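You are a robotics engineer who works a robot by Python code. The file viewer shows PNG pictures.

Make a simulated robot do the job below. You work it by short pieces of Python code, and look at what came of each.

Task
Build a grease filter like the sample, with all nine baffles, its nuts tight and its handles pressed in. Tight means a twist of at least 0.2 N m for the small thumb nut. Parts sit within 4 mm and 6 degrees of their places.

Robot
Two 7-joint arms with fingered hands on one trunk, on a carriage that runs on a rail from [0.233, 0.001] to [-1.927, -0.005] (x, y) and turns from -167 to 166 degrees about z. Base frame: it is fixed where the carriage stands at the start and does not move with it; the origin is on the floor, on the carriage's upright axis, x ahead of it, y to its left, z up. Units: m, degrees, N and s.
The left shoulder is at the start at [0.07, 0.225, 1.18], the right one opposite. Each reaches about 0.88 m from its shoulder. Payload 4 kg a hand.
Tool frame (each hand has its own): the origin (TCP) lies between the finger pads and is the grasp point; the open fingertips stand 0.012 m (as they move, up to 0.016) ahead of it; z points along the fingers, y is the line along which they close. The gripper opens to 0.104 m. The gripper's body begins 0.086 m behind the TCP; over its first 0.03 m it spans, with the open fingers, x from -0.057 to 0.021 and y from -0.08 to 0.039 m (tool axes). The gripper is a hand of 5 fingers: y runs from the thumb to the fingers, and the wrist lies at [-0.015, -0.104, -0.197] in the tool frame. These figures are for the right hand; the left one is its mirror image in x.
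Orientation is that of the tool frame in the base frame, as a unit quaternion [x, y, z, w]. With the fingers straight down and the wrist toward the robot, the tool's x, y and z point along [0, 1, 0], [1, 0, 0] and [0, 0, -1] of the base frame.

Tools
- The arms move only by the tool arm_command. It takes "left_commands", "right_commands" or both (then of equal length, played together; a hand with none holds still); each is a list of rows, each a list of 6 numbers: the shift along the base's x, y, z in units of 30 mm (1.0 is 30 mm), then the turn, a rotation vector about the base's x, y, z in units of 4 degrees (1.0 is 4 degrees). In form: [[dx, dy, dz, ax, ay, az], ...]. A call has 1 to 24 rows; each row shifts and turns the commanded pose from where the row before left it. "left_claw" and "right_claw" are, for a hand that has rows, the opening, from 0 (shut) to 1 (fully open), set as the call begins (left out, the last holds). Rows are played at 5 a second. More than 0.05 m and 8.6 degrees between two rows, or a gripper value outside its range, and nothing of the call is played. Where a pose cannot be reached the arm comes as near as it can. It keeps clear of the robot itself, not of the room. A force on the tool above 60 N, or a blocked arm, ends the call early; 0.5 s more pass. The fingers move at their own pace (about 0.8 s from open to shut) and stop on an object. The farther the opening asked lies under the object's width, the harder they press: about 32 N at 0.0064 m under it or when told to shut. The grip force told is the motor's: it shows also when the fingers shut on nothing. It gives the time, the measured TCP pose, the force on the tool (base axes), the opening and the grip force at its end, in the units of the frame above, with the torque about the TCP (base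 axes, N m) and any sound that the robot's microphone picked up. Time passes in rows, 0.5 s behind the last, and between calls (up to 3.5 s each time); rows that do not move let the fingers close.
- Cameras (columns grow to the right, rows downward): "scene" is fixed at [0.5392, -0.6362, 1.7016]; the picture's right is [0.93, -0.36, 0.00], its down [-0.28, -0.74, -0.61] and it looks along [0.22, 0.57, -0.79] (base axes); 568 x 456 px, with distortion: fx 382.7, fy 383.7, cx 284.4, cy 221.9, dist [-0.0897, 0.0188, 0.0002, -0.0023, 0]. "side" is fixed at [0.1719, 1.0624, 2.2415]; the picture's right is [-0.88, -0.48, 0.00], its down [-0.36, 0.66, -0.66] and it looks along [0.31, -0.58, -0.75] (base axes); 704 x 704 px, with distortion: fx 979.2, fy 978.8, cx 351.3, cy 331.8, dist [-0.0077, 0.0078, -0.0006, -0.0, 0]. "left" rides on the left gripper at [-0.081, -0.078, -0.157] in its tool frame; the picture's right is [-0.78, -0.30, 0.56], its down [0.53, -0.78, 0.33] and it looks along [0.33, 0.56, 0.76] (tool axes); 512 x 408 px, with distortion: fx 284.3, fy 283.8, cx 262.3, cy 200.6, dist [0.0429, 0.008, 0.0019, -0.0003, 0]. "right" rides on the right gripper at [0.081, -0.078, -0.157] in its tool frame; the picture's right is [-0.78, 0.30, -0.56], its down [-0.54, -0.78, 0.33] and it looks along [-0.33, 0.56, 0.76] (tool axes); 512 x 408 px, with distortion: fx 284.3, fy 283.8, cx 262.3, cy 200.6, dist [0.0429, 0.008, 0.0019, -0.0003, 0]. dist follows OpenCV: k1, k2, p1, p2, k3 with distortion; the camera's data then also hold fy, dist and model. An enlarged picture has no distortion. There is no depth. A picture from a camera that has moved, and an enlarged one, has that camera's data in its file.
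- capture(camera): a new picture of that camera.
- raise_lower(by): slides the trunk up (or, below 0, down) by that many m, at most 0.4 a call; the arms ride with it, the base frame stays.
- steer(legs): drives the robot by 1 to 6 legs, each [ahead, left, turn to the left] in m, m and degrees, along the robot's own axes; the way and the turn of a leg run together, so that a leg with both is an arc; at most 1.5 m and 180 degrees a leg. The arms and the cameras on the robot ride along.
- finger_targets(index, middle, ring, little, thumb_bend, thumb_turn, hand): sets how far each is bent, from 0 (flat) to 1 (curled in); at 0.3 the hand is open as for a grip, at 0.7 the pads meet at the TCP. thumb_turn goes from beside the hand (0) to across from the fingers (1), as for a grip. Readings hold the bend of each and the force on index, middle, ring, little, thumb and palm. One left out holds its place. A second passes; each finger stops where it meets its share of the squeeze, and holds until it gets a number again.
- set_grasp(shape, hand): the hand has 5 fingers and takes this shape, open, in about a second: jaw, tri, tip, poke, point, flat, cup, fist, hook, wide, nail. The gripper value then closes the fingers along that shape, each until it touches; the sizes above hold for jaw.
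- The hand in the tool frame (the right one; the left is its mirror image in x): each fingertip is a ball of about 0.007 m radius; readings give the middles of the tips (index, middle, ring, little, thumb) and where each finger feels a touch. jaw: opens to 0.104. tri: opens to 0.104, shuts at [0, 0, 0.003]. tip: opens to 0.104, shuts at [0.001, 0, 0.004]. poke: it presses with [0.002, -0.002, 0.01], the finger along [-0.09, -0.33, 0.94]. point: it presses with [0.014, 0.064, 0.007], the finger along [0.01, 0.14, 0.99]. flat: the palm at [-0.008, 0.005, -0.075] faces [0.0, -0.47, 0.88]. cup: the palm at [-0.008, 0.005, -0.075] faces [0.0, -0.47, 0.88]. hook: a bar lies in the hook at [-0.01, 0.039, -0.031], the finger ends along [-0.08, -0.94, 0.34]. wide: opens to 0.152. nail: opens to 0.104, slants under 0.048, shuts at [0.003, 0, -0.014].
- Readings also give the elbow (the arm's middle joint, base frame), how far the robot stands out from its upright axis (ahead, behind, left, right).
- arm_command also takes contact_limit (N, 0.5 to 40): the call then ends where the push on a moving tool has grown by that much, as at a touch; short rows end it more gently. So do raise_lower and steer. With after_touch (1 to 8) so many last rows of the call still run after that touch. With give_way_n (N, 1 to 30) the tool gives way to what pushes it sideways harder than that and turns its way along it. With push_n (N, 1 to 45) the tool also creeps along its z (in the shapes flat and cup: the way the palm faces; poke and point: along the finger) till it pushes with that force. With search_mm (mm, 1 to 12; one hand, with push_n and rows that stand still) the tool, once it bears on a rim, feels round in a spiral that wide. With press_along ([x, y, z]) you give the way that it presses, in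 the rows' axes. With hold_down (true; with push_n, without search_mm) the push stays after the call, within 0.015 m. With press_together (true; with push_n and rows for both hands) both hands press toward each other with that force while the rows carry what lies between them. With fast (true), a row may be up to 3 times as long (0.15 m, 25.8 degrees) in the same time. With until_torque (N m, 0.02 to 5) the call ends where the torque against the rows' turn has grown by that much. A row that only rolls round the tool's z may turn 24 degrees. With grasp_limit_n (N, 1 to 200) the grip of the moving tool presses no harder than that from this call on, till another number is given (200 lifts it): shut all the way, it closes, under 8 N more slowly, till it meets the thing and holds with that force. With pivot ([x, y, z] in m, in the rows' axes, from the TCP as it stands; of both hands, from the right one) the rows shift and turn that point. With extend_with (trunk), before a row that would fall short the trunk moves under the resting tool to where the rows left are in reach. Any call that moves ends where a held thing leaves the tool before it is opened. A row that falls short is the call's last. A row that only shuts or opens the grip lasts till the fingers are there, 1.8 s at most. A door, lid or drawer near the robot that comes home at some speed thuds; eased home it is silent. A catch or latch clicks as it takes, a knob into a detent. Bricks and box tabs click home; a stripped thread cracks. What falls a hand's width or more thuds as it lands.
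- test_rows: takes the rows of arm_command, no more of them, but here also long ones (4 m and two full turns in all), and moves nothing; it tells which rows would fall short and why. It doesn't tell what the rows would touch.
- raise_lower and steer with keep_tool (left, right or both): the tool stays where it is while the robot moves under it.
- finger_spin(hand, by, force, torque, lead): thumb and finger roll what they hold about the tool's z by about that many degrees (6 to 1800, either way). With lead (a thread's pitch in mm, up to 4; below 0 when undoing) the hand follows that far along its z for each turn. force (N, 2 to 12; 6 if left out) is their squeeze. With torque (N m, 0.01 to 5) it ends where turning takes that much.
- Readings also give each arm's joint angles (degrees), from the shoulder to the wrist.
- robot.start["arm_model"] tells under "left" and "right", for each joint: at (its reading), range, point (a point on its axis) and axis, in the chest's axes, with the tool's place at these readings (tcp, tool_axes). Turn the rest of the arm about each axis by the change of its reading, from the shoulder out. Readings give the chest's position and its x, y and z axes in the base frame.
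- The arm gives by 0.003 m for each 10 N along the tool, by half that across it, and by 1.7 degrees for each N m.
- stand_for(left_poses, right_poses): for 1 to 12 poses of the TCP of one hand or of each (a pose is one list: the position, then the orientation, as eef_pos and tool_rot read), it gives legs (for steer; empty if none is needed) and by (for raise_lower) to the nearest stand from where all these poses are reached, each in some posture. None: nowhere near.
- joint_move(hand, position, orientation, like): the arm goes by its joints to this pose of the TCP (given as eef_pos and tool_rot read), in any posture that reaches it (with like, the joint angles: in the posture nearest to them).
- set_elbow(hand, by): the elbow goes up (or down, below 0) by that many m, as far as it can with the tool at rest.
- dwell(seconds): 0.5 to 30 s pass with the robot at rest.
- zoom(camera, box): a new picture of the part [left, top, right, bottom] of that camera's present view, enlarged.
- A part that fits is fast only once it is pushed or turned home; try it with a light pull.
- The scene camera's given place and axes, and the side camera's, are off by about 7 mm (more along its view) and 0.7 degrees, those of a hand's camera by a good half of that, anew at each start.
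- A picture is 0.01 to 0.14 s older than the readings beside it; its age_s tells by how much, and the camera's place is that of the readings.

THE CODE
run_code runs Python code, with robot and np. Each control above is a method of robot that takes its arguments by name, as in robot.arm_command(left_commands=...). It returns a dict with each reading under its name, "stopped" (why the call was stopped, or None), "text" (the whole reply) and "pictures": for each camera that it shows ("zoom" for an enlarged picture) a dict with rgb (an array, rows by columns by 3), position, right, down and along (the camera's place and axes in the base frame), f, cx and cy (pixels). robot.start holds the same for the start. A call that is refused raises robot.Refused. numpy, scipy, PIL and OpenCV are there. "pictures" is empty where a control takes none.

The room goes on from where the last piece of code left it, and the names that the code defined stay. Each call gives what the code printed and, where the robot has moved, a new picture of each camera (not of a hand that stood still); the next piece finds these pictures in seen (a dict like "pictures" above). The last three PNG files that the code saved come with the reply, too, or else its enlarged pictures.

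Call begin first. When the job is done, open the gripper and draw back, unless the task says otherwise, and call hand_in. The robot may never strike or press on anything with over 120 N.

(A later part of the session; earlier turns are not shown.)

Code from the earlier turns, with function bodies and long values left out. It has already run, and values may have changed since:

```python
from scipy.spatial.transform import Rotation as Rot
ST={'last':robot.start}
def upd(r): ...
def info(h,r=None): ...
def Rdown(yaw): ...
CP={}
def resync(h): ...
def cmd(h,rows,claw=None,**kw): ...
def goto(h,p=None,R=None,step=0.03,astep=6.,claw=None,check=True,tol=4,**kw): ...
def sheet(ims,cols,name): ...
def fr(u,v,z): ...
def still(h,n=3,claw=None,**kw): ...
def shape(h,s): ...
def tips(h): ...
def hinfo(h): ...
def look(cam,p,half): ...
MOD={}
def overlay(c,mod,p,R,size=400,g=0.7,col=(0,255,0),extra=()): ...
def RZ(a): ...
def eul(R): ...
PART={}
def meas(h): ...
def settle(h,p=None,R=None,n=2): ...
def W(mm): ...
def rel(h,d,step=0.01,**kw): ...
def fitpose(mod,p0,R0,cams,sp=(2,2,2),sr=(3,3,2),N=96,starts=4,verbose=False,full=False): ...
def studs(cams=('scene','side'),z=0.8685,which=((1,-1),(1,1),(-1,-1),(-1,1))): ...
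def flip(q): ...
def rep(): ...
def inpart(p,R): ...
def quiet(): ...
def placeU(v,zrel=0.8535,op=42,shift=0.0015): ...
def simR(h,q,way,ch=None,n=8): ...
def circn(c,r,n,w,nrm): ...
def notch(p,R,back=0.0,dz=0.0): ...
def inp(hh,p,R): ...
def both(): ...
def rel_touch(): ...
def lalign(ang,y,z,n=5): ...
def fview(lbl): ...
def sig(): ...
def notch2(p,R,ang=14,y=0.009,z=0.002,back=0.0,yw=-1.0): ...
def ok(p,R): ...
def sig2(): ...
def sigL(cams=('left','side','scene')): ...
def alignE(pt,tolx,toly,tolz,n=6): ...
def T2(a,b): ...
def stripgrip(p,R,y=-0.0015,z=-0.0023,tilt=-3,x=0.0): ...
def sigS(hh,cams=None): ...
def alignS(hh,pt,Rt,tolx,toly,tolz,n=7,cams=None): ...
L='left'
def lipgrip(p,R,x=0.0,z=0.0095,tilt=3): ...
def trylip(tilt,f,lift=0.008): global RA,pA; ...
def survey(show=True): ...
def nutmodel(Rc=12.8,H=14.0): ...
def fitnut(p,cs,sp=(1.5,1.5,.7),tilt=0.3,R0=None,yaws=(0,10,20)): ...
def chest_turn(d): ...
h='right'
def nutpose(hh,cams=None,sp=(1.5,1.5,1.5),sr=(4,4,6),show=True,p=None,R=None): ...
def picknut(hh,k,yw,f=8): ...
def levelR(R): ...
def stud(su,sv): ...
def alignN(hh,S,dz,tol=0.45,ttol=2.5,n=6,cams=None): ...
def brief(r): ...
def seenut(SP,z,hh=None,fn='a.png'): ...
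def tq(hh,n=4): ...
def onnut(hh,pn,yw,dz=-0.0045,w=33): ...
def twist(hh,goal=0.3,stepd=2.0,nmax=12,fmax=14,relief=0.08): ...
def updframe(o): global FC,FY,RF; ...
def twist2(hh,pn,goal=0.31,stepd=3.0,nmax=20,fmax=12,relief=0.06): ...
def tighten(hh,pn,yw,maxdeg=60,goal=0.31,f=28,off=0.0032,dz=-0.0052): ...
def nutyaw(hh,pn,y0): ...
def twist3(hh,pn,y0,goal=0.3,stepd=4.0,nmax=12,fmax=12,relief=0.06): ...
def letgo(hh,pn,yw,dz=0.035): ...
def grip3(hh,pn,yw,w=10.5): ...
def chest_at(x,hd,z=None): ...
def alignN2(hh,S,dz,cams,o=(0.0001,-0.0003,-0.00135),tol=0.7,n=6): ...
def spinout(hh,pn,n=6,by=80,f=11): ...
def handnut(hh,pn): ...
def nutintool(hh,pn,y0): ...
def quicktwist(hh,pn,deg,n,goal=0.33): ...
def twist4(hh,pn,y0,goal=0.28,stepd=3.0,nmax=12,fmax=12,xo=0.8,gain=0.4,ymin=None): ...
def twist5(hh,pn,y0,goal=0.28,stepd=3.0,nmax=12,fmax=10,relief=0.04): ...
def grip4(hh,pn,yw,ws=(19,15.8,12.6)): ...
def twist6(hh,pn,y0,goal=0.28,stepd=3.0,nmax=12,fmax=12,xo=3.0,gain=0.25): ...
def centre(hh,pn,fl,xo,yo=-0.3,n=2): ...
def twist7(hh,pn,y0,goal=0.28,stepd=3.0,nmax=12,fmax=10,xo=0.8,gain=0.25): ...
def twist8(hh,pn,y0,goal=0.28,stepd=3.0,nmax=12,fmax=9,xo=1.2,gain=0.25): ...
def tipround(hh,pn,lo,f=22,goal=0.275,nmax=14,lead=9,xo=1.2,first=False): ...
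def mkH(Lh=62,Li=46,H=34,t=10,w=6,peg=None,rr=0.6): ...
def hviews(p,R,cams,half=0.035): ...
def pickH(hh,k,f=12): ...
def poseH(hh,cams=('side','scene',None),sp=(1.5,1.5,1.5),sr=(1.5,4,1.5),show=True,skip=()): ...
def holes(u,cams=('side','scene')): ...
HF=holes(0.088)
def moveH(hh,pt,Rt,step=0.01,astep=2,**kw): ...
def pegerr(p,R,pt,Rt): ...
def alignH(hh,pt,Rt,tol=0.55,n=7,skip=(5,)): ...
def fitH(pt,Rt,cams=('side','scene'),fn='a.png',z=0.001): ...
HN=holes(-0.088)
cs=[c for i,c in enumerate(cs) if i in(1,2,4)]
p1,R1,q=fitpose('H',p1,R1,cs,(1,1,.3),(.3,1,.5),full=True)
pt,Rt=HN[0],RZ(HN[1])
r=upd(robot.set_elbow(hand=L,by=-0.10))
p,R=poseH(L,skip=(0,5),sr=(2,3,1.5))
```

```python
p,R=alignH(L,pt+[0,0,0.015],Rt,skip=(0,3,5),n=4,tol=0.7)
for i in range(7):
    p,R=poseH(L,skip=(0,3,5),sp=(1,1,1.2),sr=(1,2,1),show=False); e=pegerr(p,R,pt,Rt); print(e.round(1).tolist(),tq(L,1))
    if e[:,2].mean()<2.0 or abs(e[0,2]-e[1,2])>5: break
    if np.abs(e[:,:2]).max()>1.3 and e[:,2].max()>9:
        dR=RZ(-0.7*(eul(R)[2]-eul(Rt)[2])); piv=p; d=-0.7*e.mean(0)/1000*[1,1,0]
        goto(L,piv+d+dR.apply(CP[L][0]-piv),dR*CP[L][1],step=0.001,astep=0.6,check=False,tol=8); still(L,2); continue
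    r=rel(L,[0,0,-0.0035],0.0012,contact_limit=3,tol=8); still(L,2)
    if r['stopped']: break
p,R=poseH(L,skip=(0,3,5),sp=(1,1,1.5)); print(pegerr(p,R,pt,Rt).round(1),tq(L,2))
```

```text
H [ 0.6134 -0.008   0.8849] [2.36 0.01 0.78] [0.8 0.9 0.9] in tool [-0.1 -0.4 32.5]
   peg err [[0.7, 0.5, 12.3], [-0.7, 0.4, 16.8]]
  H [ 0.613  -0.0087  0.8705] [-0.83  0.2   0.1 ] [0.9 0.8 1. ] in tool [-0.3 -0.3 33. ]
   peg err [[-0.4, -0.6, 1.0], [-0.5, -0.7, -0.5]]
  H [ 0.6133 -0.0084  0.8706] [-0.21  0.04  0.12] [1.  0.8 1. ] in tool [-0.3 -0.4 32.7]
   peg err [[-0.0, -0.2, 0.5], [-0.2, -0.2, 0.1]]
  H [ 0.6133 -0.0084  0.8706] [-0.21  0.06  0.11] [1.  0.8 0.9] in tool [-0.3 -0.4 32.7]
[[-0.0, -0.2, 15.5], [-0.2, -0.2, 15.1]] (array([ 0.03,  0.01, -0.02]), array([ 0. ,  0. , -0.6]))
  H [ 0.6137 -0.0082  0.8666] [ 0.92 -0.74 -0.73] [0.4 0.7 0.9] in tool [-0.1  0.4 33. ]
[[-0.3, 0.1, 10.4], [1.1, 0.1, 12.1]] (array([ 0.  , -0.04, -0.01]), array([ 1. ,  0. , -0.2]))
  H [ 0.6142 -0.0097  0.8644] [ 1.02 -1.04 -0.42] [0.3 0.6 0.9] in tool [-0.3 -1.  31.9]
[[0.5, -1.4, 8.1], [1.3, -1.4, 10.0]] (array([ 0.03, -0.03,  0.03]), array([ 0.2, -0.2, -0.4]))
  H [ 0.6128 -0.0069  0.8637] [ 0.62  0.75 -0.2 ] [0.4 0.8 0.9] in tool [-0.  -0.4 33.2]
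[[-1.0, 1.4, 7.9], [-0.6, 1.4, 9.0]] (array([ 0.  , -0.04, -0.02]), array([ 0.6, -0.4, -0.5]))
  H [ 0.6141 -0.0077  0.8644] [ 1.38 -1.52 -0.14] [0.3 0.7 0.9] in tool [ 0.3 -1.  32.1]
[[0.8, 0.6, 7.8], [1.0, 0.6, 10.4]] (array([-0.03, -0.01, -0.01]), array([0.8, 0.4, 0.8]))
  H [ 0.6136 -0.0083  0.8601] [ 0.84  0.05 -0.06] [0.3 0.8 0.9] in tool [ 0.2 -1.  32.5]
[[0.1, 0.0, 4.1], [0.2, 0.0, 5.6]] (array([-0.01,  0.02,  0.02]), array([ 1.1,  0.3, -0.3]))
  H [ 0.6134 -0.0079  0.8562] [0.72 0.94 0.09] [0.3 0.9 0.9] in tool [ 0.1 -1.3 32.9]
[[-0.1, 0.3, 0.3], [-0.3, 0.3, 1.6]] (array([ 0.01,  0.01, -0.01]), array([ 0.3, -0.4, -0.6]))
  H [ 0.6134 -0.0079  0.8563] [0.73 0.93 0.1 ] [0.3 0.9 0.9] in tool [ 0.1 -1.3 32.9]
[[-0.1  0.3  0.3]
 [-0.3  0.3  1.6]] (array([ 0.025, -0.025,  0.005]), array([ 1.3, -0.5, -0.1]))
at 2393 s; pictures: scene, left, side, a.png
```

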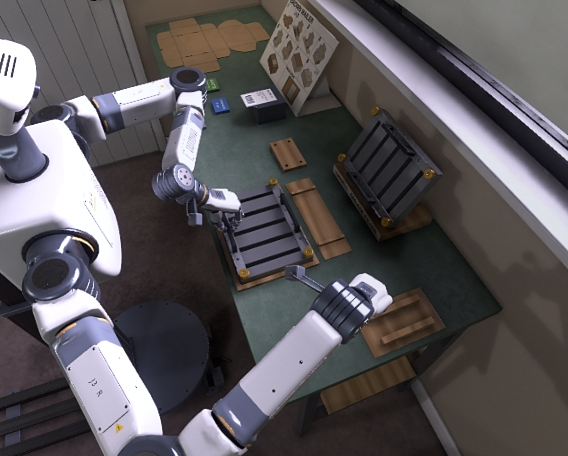

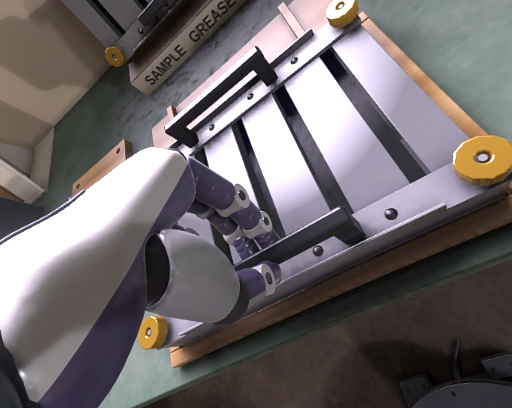

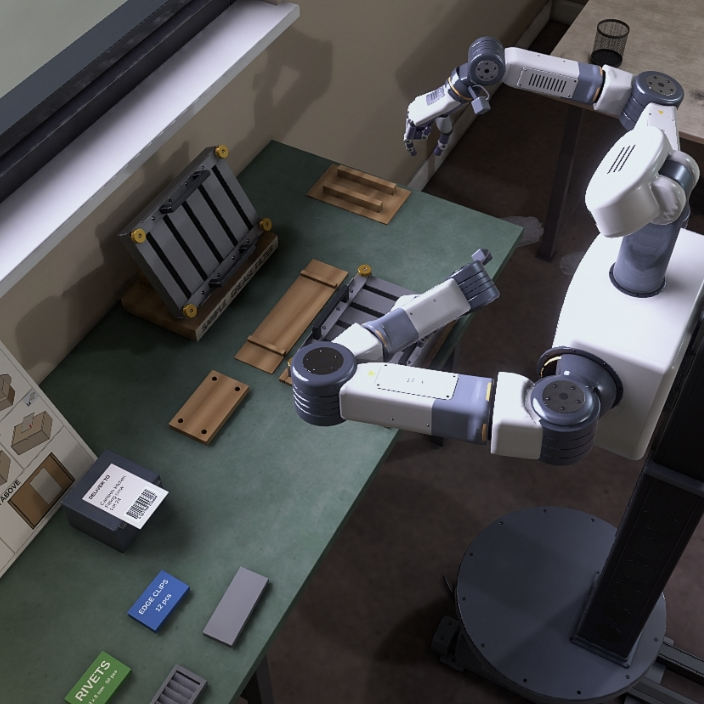

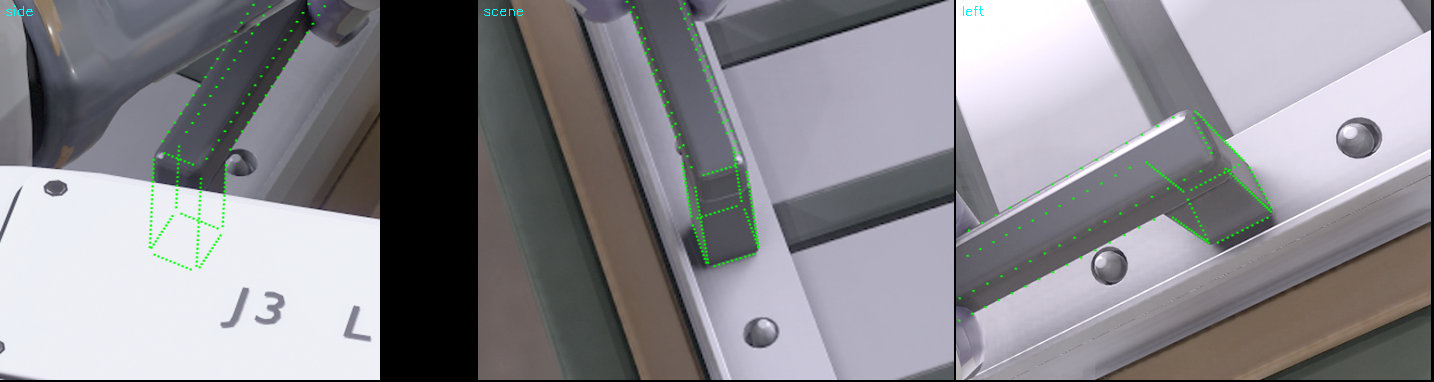

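```python
r=rel(L,[0,0,-0.003],0.001,contact_limit=2.5,tol=8); brief(r)
r=still(L,5,W(26)); brief(r); resync(L); rel(L,[0,0,0.04],0.008,contact_limit=5,tol=8); goto(L,[0.68,0.2,0.99],Rdown(0),step=0.02,tol=8); goto(L,[0.66,0.42,1.0],Rdown(40),step=0.02,tol=8); still(L,2); info(L)
HP={}
HP['near']=fitH(HN[0],RZ(HN[1]),fn='a.png'); HP['far']=fitH(HF[0],RZ(HF[1]),fn='b.png')
r=shape(h,'poke'); resync(h); hinfo(h); print(r['text'][-500:])
```

```text
STOPPED stopped in row 4 (left hand): the force on the tool changed by as much as was asked; the commanded pose now lies on the row's line, as far along as the tool got
time: 2394.0 | left joints allow a turn about the tool's z of: [80.0, -270.0] | heard: snap | stopped in row 4 (left hand): the force on the tool changed by as much as was asked; the commanded pose now lies on the row's line, as far along as the tool got
time: 2395.9 | left joints allow a turn about the tool's z of: [80.0, -270.0]
left t 2404.3 pos [0.6599 0.4213 0.9995] F [0.5, -0.5, -0.9] T [0.02, 0.03, -0.01] w 0.0278 gf 0.1 J [97.2, 87.2, -86.1, 129.7, -119.2, 92.2, -101.0] stop None
  H [ 0.612  -0.0071  0.8547] [0.71 3.12 0.23] [0.8 0.9 0.8 0.6]
[[-1.8, 1.2, -1.3], [-2.1, 1.2, 0.1]]
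  H [ 0.7909 -0.007   0.8556] [ 0.34 -0.09  0.15] [0.8 0.8 0.6 0.7]
[[0.5, 0.2, 0.0], [0.0, 0.2, 0.6]]
poke w 0.0001 gf 0.0 bend [0.71, 0.92, 0.91, 0.93, 1.0, 0.96] ff [0.0, 0.0, 0.0, 0.0, 0.0, 0.0] tips [[2.3, 3.1, 3.8], [-8.8, -4.1, -45.5], [-24.9, -7.4, -49.2], [-38.5, -8.3, -56.1], [9.4, 0.7, -38.9]]
ips: [[0.0023, 0.0031, 0.0038], [-0.0088, -0.0041, -0.0455], [-0.0249, -0.0074, -0.0492], [-0.0385, -0.0083, -0.0561], [0.0094, 0.0007, -0.0389]]
right_joint angles: [85.9, 75.7, -75.7, 98.0, 95.0, -63.7, -8.1]
right_elbow: [0.4004, -0.5485, 1.1359]
trunk travel left (down, up): [-0.634, 0.306]
robot x, y, heading: [0.2228, -0.0004, 0.7]
stands out: [0.607, 2.37, 0.632, 0.615]
chest position: [0.2222, -0.0, 1.141]
chest axes: [[1.0, 0.008, 0.0001], [-0.008, 1.0, 0.0001], [-0.0001, -0.0001, 1.0]]
at 2406 s; pictures: scene, right, left, side, a.png, b.png
```

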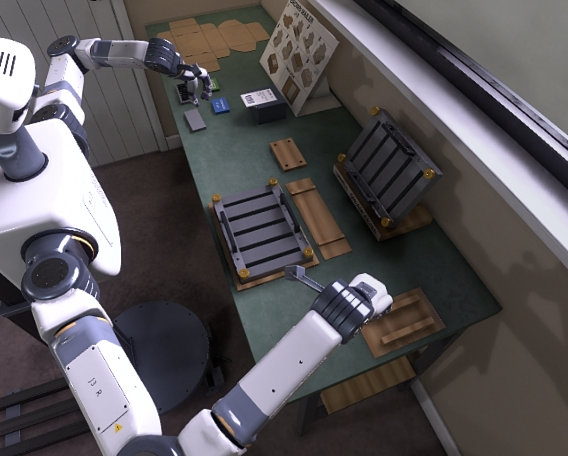

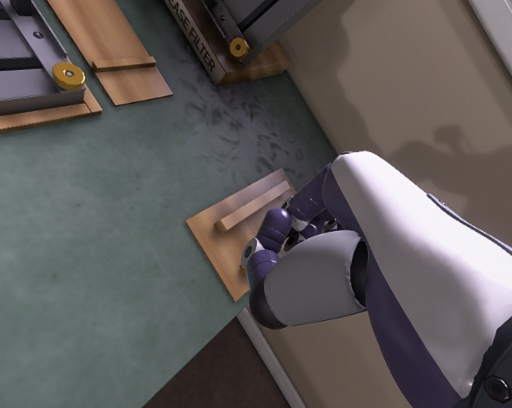

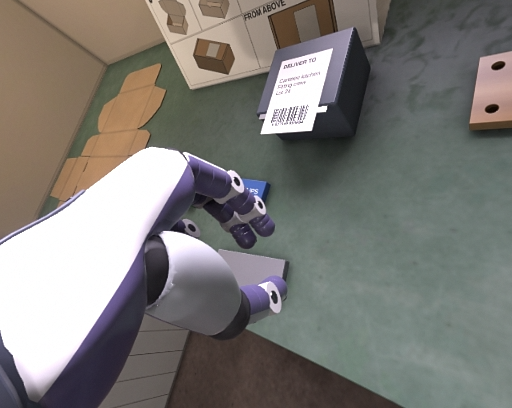

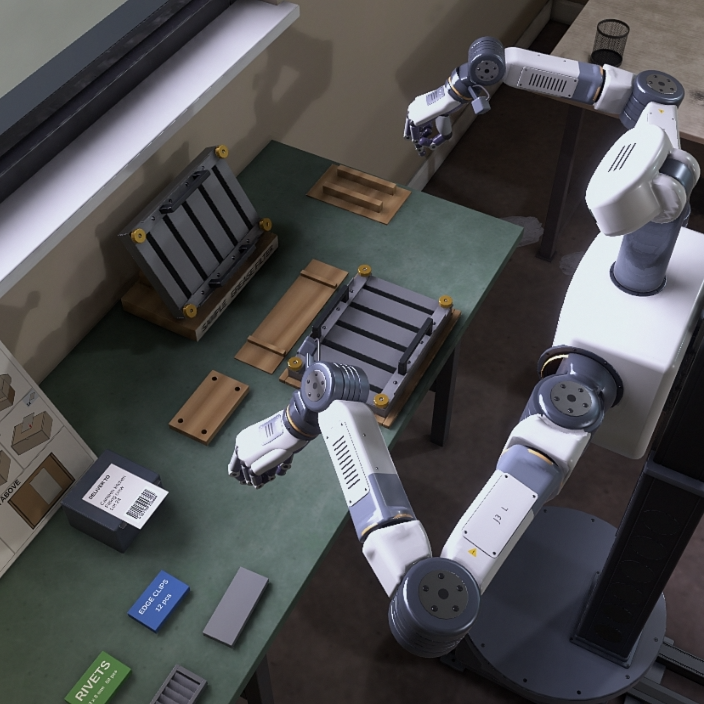

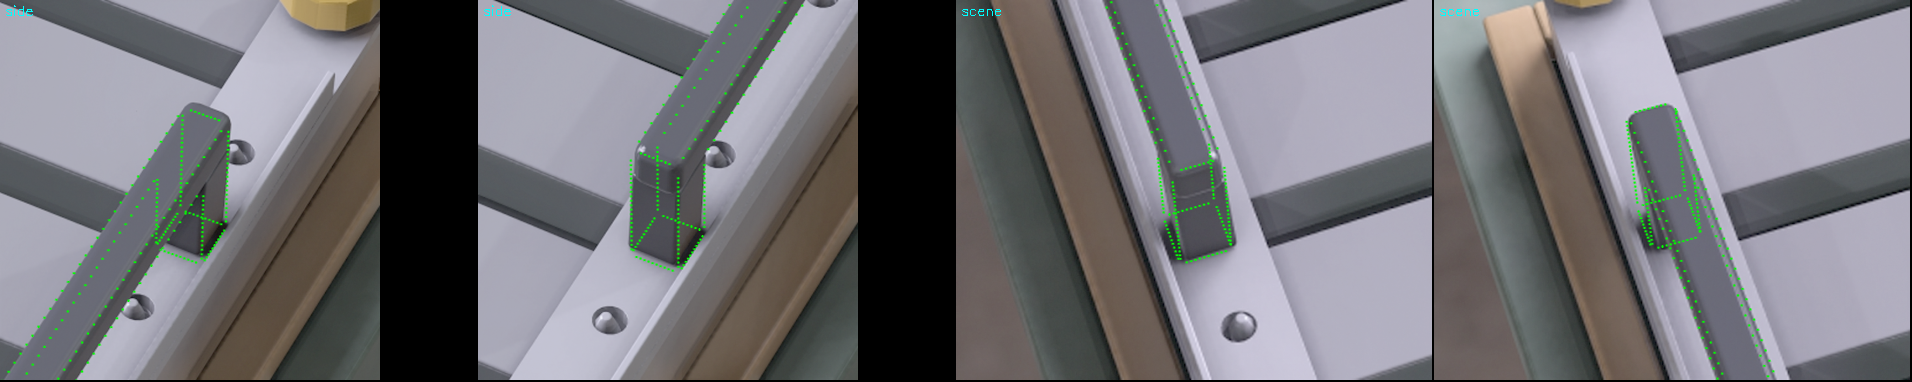

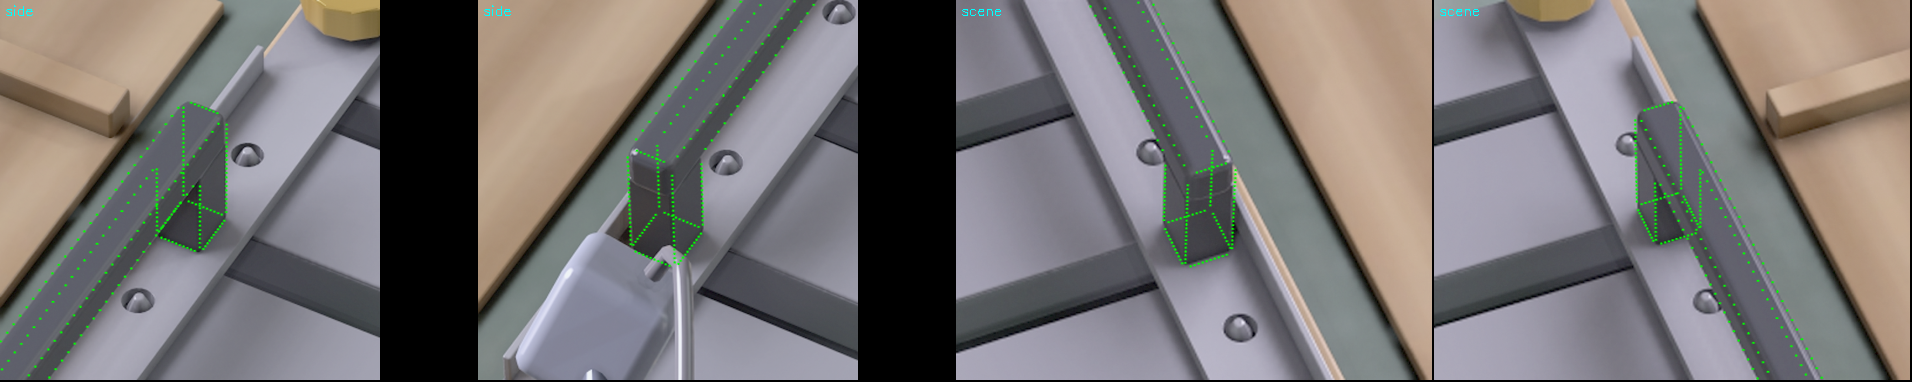

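```python
HEARD=[]
def upd(r):
    if 'left_eef_pos' in r: ST['last']=r
    for l in r.get('text','').split('\n'):
        if l.startswith('heard'): print('   >>>',l,'t',r.get('time')); HEARD.append((r.get('time'),l))
    return r
fd=np.array([-0.09,-0.33,0.94]); fd/=np.linalg.norm(fd); tipc=tips(h)[0].copy()
R90=Rdown(90); w=R90.apply(fd); ax=np.cross(w,[0,0,-1]); Rp=Rot.from_rotvec(ax/np.linalg.norm(ax)*np.arcsin(np.linalg.norm(ax))*0.8)*R90
print(Rp.apply(fd),Rp.apply([-0.015,-0.104,-0.197]),Rp.apply([0.081,-0.078,-0.157]),Rp.apply(tips(h)-tipc).round(3))
def over(pH,RH,v,dz): return pH+RH.apply([0,v,0.0355])+[0,0,0.007+dz]-Rp.apply(tipc)
pH,RH=HP['far']
goto(h,[0.78,-0.2,0.98],Rp,step=0.02,astep=5,tol=8); goto(h,over(pH,RH,-0.05,0.03),Rp,step=0.015,tol=8); goto(h,over(pH,RH,-0.05,0.008),Rp,step=0.006,tol=8); print(settle(h,n=2)); info(h); inp(h,pH,RH)
sheet([overlay(look(k,pH+[0,-0.05,0.04],0.035),'H',pH,RH,420,g=0.55) for k in('side','scene',h)],3,'a.png')
```

```text
[ 0.0184 -0.0673 -0.9976] [ 0.0282 -0.1525  0.1606] [-0.0702 -0.1177  0.1361] [[ 0.     0.     0.   ]
 [ 0.015 -0.02   0.045]
 [ 0.031 -0.024  0.046]
 [ 0.045 -0.027  0.052]
 [-0.004 -0.014  0.041]]
(array([-0.2476, -0.0611,  0.7305]), array([-0.0048, -0.0025, -0.1184]))
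right t 2414.7 pos [ 0.7935 -0.0619  0.9089] F [0.4, -0.2, 0.0] T [-0.03, -0.02, -0.01] w 0.0001 gf 0.1 J [72.9, 37.0, -74.2, 79.9, 120.6, -63.0, -57.6] stop None
right tips in part [[-0.1, -51.8, 51.2], [14.4, -70.1, 97.7], [-0.6, -67.0, 92.8]] touch [None, None, None] ff [0.1, 0.1, 0.0, 0.0, 0.1, 0.0]
at 2415 s; pictures: scene, right, side, a.png
```

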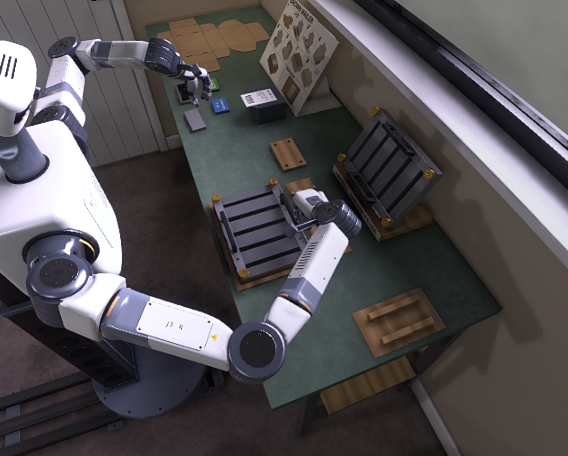

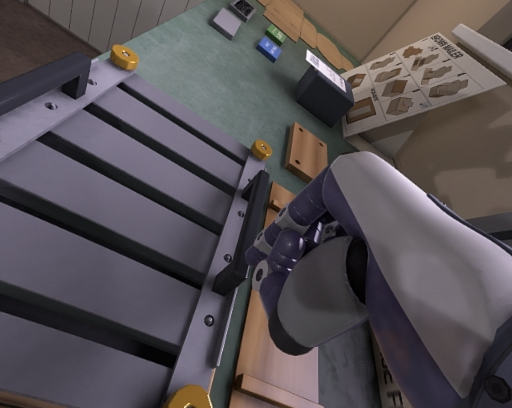

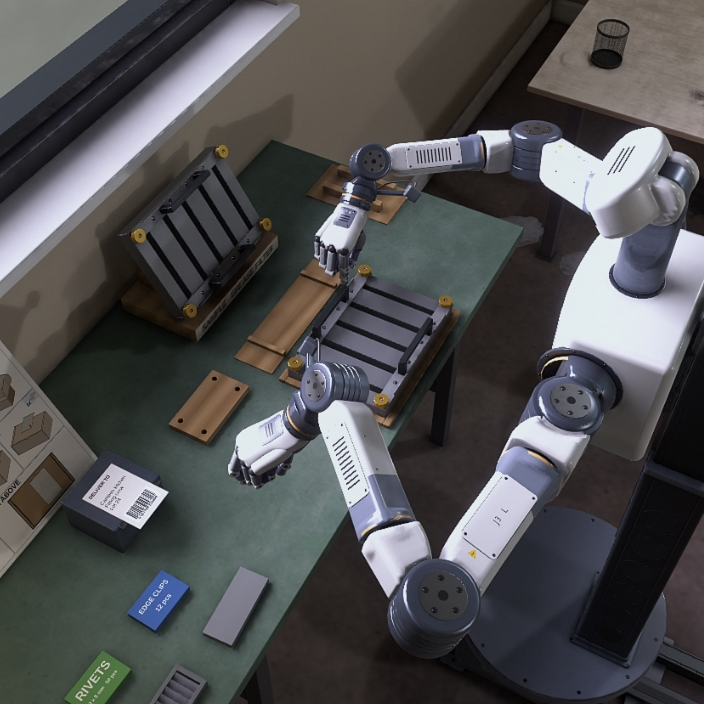

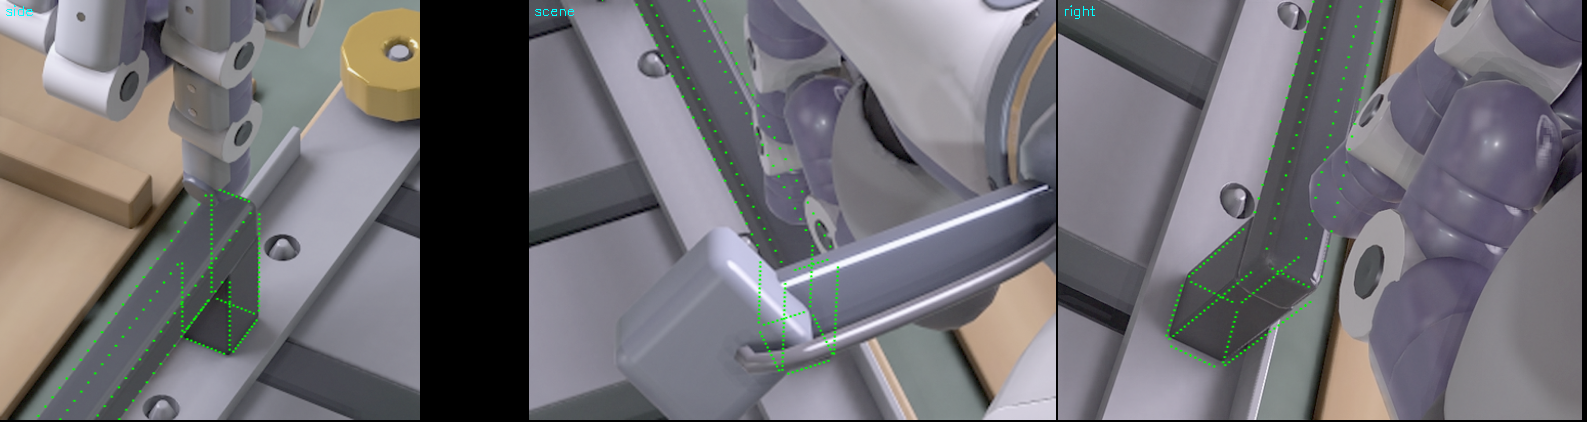

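```python
def press(pH,RH,v,fmax=18):
    goto(h,over(pH,RH,v,0.009),Rp,step=0.012,tol=8); settle(h,n=2)
    r=rel(h,[0,0,-0.014],0.001,contact_limit=4,tol=8)
    log=[]
    for i in range(12):
        r=cmd(h,[[0,0,-0.9/30,0,0,0]]); F=np.array(r['right_wrist_force']); tp,tR=meas(h); t=RH.inv().apply(tp+tR.apply(tips(h)[0])-pH)*1000
        log.append((round(F[2],1),t.round(1).tolist()))
        if F[2]>fmax or np.hypot(F[0],F[1])>9 or abs(t[0])>3.5: break
    print(v,log,'F',F); still(h,1)
    resync(h); rel(h,[0,0,0.018],0.004,tol=10)
press(pH,RH,-0.047); press(pH,RH,0.051)
print(HEARD)
sheet([overlay(look(k,pH+[0,0.05,0.03],0.035),'H',pH,RH,420,g=0.55) for k in('side','scene',h)],3,'a.png')
```

```text
>>> heard: snap t 2421.0
STOPPED stopped in row 15 (right hand): the force on the tool changed by as much as was asked; the commanded pose now lies on the row's line, as far along as the tool got
-0.047 [(np.float64(2.5), [1.1, -51.0, 41.3]), (np.float64(5.2), [-0.1, -49.4, 42.5]), (np.float64(3.3), [0.0, -49.3, 42.3]), (np.float64(7.1), [-0.4, -48.3, 42.9]), (np.float64(7.5), [-1.1, -50.3, 42.2]), (np.float64(10.2), [-0.5, -48.9, 42.1]), (np.float64(10.2), [-0.9, -49.5, 41.8]), (np.float64(11.6), [-0.8, -49.9, 41.7]), (np.float64(14.0), [-1.5, -49.5, 41.9]), (np.float64(14.1), [-1.5, -49.4, 41.9]), (np.float64(16.1), [-0.2, -49.8, 41.1]), (np.float64(16.7), [-0.2, -50.0, 40.8])] F [-2.2 -4.1 16.7]
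  goto off by [ 1.8 -0.1 -9.2] [-0.49  0.15  0.04]
0.051 [(np.float64(4.8), [0.3, 46.7, 41.6]), (np.float64(7.4), [1.0, 48.4, 42.5]), (np.float64(8.4), [0.8, 49.5, 43.1]), (np.float64(8.4), [0.8, 46.9, 40.8]), (np.float64(10.0), [1.1, 48.1, 41.0]), (np.float64(12.0), [1.5, 48.6, 41.3]), (np.float64(11.4), [2.2, 48.2, 41.6]), (np.float64(13.4), [1.4, 48.5, 41.2]), (np.float64(16.2), [-0.5, 50.4, 42.5]), (np.float64(17.7), [0.6, 50.3, 41.9]), (np.float64(20.0), [0.3, 49.5, 41.6])] F [ 1.1 -3.4 20. ]
  goto off by [  1.4  -0.4 -12.6] [-0.68  0.23  0.06]
[(2421.0, 'heard: snap')]
at 2447 s; pictures: scene, right, side, a.png
```

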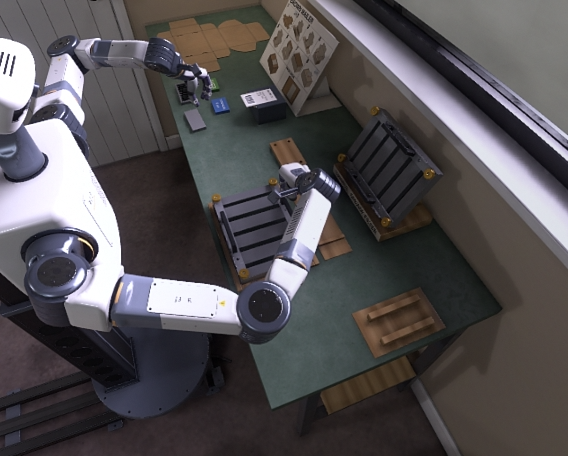

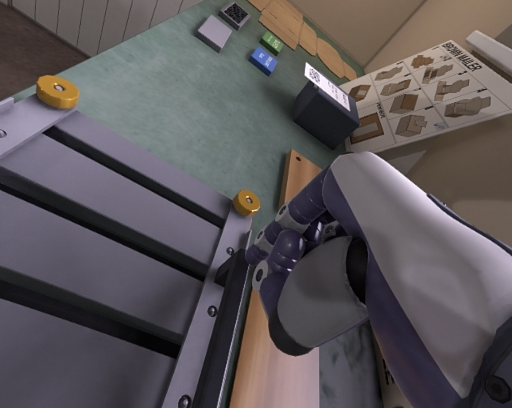

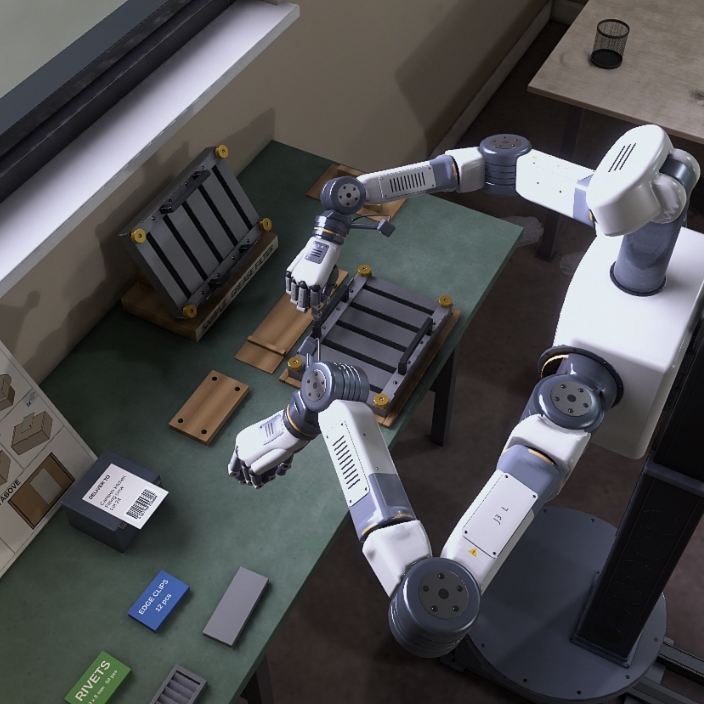

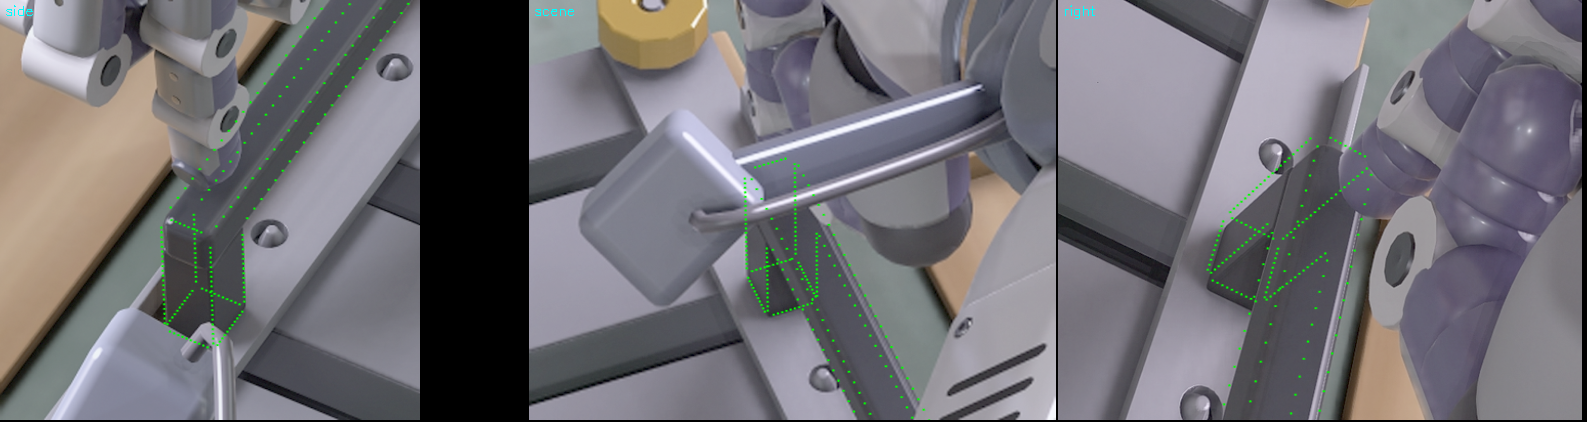

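```python
resync(h); rel(h,[0,0,0.035],0.01,tol=10); settle(h,n=1)
pH,RH=np.array([0.6130,-0.0079,0.8553]),RZ(0.05)
goto(h,over(pH,RH,-0.047,0.04),Rp,step=0.02,tol=8); info(h)
def press(pH,RH,v,fmax=15):
    goto(h,over(pH,RH,v,0.03),Rp,step=0.015,tol=8); goto(h,over(pH,RH,v,0.009),Rp,step=0.008,tol=8); settle(h,n=2); inp(h,pH,RH)
    r=rel(h,[0,0,-0.014],0.001,contact_limit=4,tol=8)
    log=[]
    for i in range(12):
        r=cmd(h,[[0,0,-1.0/30,0,0,0]]); F=np.array(r['right_wrist_force']); tp,tR=meas(h); t=RH.inv().apply(tp+tR.apply(tips(h)[0])-pH)*1000
        log.append((float(F[2]),t.round(1).tolist()))
        if F[2]>fmax or np.hypot(F[0],F[1])>9 or abs(t[0])>3.5: break
    print(v,log[0],log[-1],'F',F); still(h,1)
    cmd(h,[[0,0,0.2,0,0,0]]*7); resync(h); still(h,1)
press(pH,RH,-0.047); press(pH,RH,0.051); print(HEARD); print(meas(h)[0])
sheet([overlay(look(k,pH+[0,0.05,0.03],0.035),'H',pH,RH,420,g=0.55) for k in('side','scene',h)],3,'a.png')
```

```text
right t 2452.0 pos [ 0.6151 -0.061   0.9405] F [0.3, 0.2, 0.9] T [0.0, -0.01, -0.03] w 0.0001 gf 0.1 J [73.4, 56.6, -78.0, 122.6, 111.7, -48.5, -34.6] stop None
right tips in part [[-0.6, -49.3, 51.9], [13.5, -67.5, 98.0], [-1.4, -64.5, 93.0]] touch [None, None, None] ff [0.0, 0.1, 0.0, 0.0, 0.0, 0.1]
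STOPPED stopped in row 13 (right hand): the force on the tool changed by as much as was asked; the commanded pose now lies on the row's line, as far along as the tool got
-0.047 (2.5, [-0.7, -48.8, 42.2]) (15.4, [1.2, -48.3, 42.9]) F [ 0.1 -2.4 15.4]
right tips in part [[-0.3, 48.5, 51.0], [15.1, 30.3, 97.3], [0.1, 33.3, 92.4]] touch [None, None, None] ff [0.0, 0.0, 0.0, 0.1, 0.0, 0.1]
STOPPED stopped in row 13 (right hand): the force on the tool changed by as much as was asked; the commanded pose now lies on the row's line, as far along as the tool got
0.051 (1.2, [-0.2, 49.3, 42.0]) (18.3, [-0.4, 47.3, 42.3]) F [ 0.  -3.4 18.3]
[(2421.0, 'heard: snap')]
[0.6151 0.0376 0.9328]
at 2479 s; pictures: scene, right, side, a.png
```

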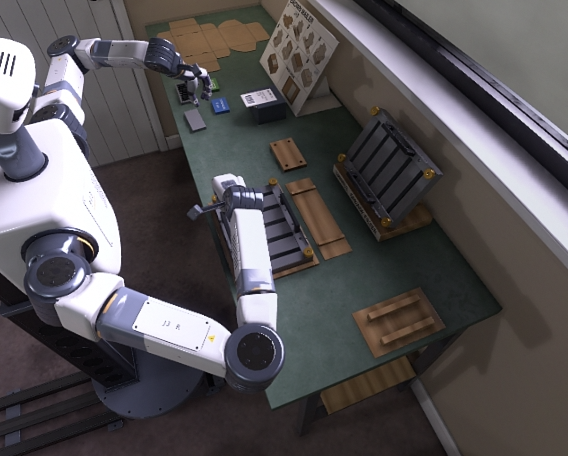

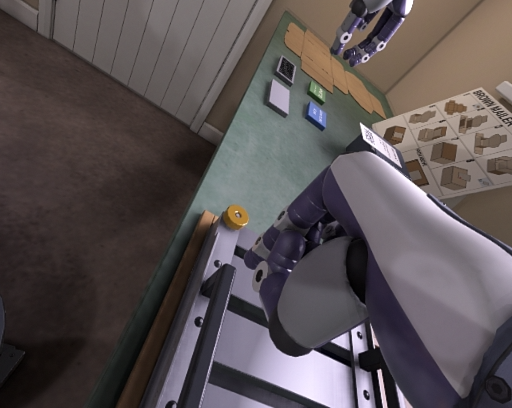

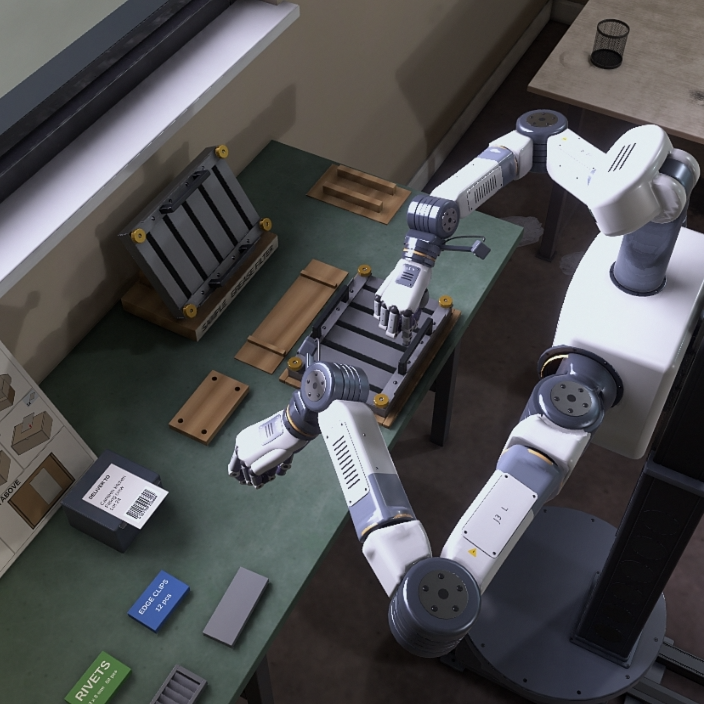

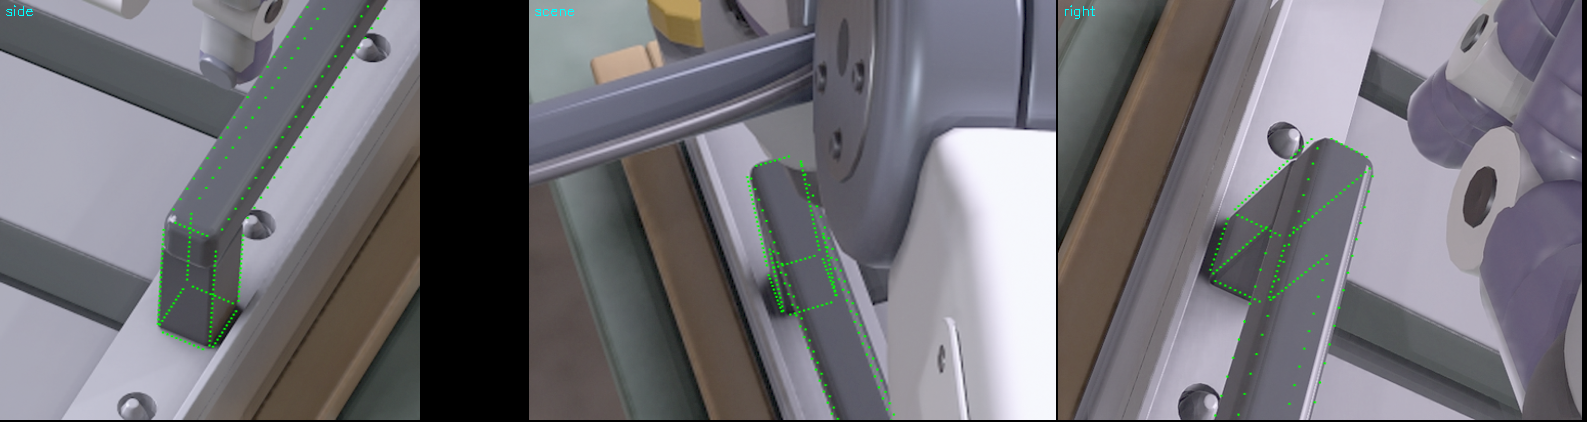

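```python
goto(h,[0.70,-0.15,1.0],Rdown(70),step=0.02,tol=8); goto(h,[0.78,-0.38,1.0],Rdown(30),step=0.025,tol=8); shape(h,'jaw'); resync(h)
resync(L); goto(L,[0.76,0.2,0.99],Rdown(0),step=0.025,tol=8)
def pull(pH,RH):
    Rg=Rdown(0); g=pH+[0,0,0.0295]-Rg.apply([0,0,0.0035])
    goto(L,g+[0,0,0.06],Rg,step=0.02,claw=W(27),tol=8); goto(L,g+[0,0,0.022],Rg,step=0.01,tol=8); settle(L,n=2)
    tp,tR=meas(L); r=rel(L,(g-tp)*[0.8,0.8,1],0.004,contact_limit=2,tol=8); assert not r['stopped']; still(L,1); inp(L,pH,RH)
    still(L,6,0.0,grasp_limit_n=10); F0=tq(L,3)[1]; c0=look('scene',pH+[0,-0.054,0.012],0.02)
    for i in range(8):
        cmd(L,[[0,0,0.6/30,0,0,0]]); F=tq(L,2)[1]
        if F0[2]-F[2]>2.8: break
    c1=look('scene',pH+[0,-0.054,0.012],0.02); print('steps',i+1,'F0',F0,'F',F)
    cmd(L,[[0,0,-0.6/30*(i+1),0,0,0]]); still(L,5,W(27)); resync(L); rel(L,[0,0,0.05],0.008,contact_limit=5,tol=8)
    return [overlay(c,'H',pH,RH,380,g=0.55) for c in(c0,c1)]
ims=pull(np.array([0.7908,-0.0071,0.8553]),RZ(0))+pull(np.array([0.6130,-0.0079,0.8553]),RZ(0)); sheet(ims,4,'a.png'); print(HEARD)
```

```text
left tips in part [[21.3, -7.8, 28.5], [20.1, 9.0, 28.2], [-21.6, -0.7, 29.5]] touch [None, None, None] ff [0.1, 0.0, 0.0, 0.1, 0.0, 0.0]
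steps 4 F0 [-0.3  0.7 -0.4] F [-0.6 -0.8 -4.8]
left tips in part [[20.8, -8.6, 29.4], [20.0, 6.7, 29.3], [-21.7, -0.4, 31.0]] touch [None, None, None] ff [0.0, 0.0, 0.0, 0.0, 0.0, 0.1]
steps 3 F0 [ 1.6  0.  -0.2] F [-1.2 -0.4 -3.4]
[(2421.0, 'heard: snap')]
at 2552 s; pictures: scene, right, left, side, a.png
```

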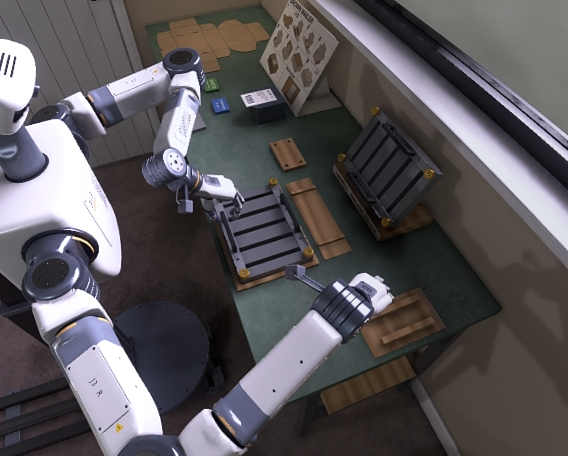

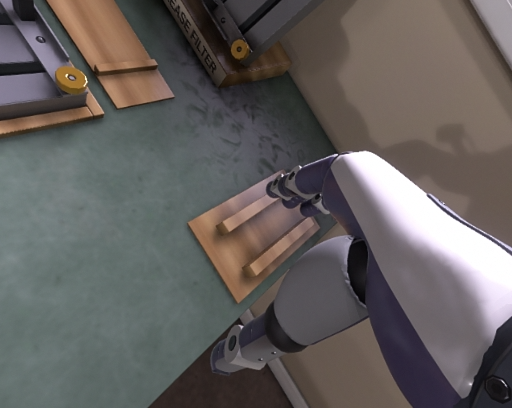

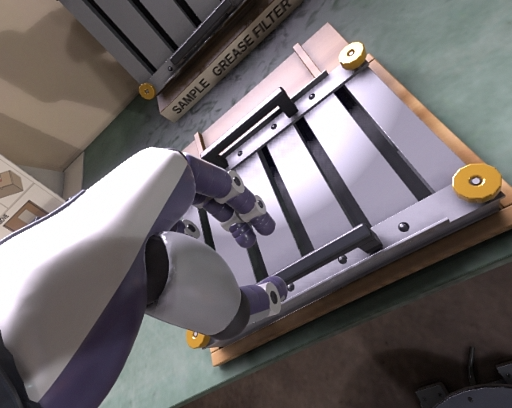

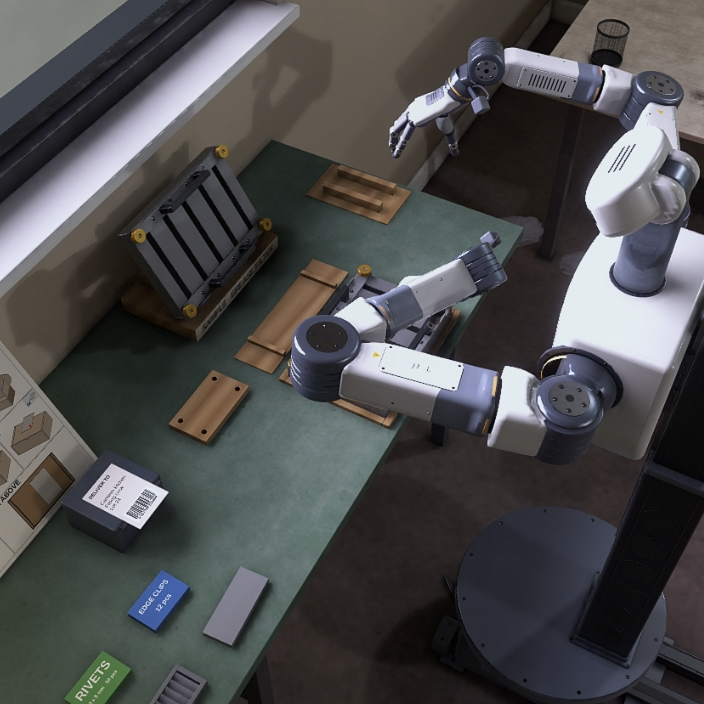

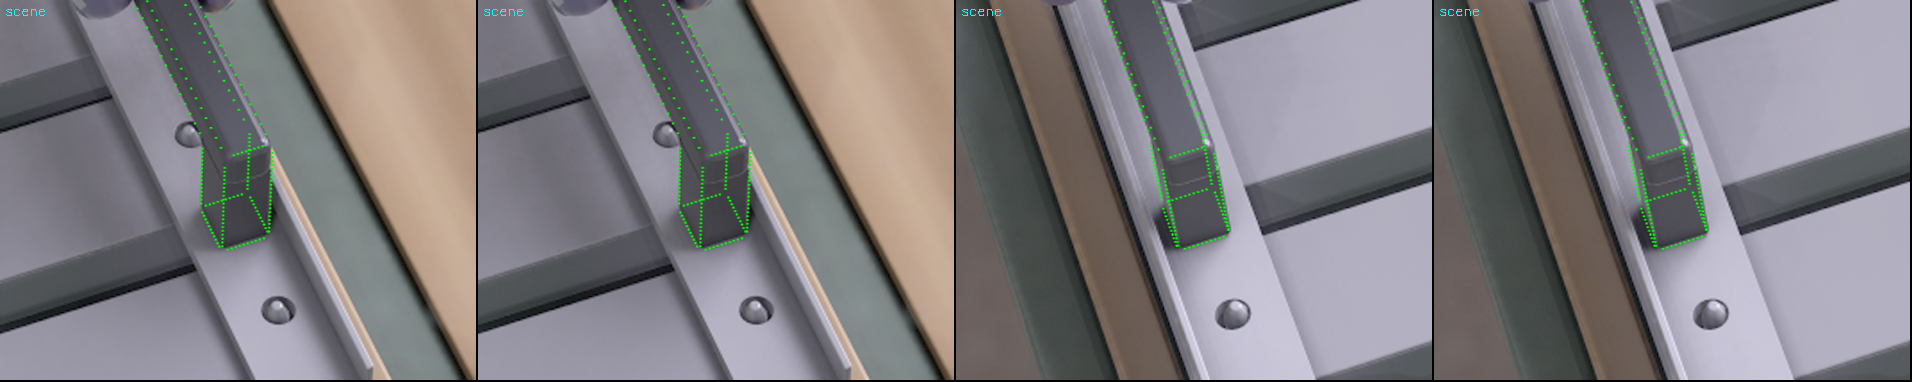

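```python
goto(L,[0.68,0.2,0.99],Rdown(0),step=0.02,tol=8); goto(L,[0.62,0.45,1.02],Rdown(70),step=0.02,tol=8); still(L,2); info(L)
o=studs(); updframe(o); survey(show=False)
ims=[overlay(look(k,fr(0,0,0.86),0.19),None,None,None,700,g=0.7) for k in('side','scene')]; sheet(ims,2,'a.png')
ims=[overlay(look(k,np.array([1.07,-0.008,0.95]),0.19),None,None,None,700,g=0.6) for k in('side','scene')]; sheet(ims,2,'b.png')
print(len(MOD['E']), (MOD['E'][:,:3].min(0)*1000).round(1),(MOD['E'][:,:3].max(0)*1000).round(1))
```

```text
left t 2561.1 pos [0.6185 0.4502 1.0198] F [0.5, -0.9, 0.3] T [0.02, -0.02, -0.02] w 0.0274 gf 0.0 J [101.3, 85.6, -85.9, 129.6, -115.8, 113.5, -77.0] stop None
(1, -1)  sc(-0.0,0.0|1.3) si(-0.2,0.4|1.3)
(1, 1)  sc(-0.2,-0.3|1.2) si(-0.2,0.1|1.3)
(-1, -1)  sc(0.2,-0.1|1.4) si(-0.0,0.3|1.4)
(-1, 1)  sc(0.0,-0.4|1.3) si(-0.0,0.1|1.5)
frame [ 0.7021 -0.0071] 0.15164222773042013
near [[-0.4, -0.7, -0.2], [-0.9, -0.7, -0.3]] [  0.05   0.02 -89.95]
far [[0.1, -0.1, -0.4], [1.3, -0.1, -0.3]] [-0.09 -0.01 89.9 ]
E 0.135 [ 0.3 -0.8  1.5] [  -7.12   -0.15 -179.6 ] [0.2 0.1 0.5 0.6]
E -0.135 [-0.8  0.6 -0.7] [-0.41  0.04  0.25] [0.5 0.6 0.7 0.6]
647 [-97.   -7.3 -18. ] [97. 20.  0.]
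at 2581 s; pictures: scene, left, side, a.png, b.png
```

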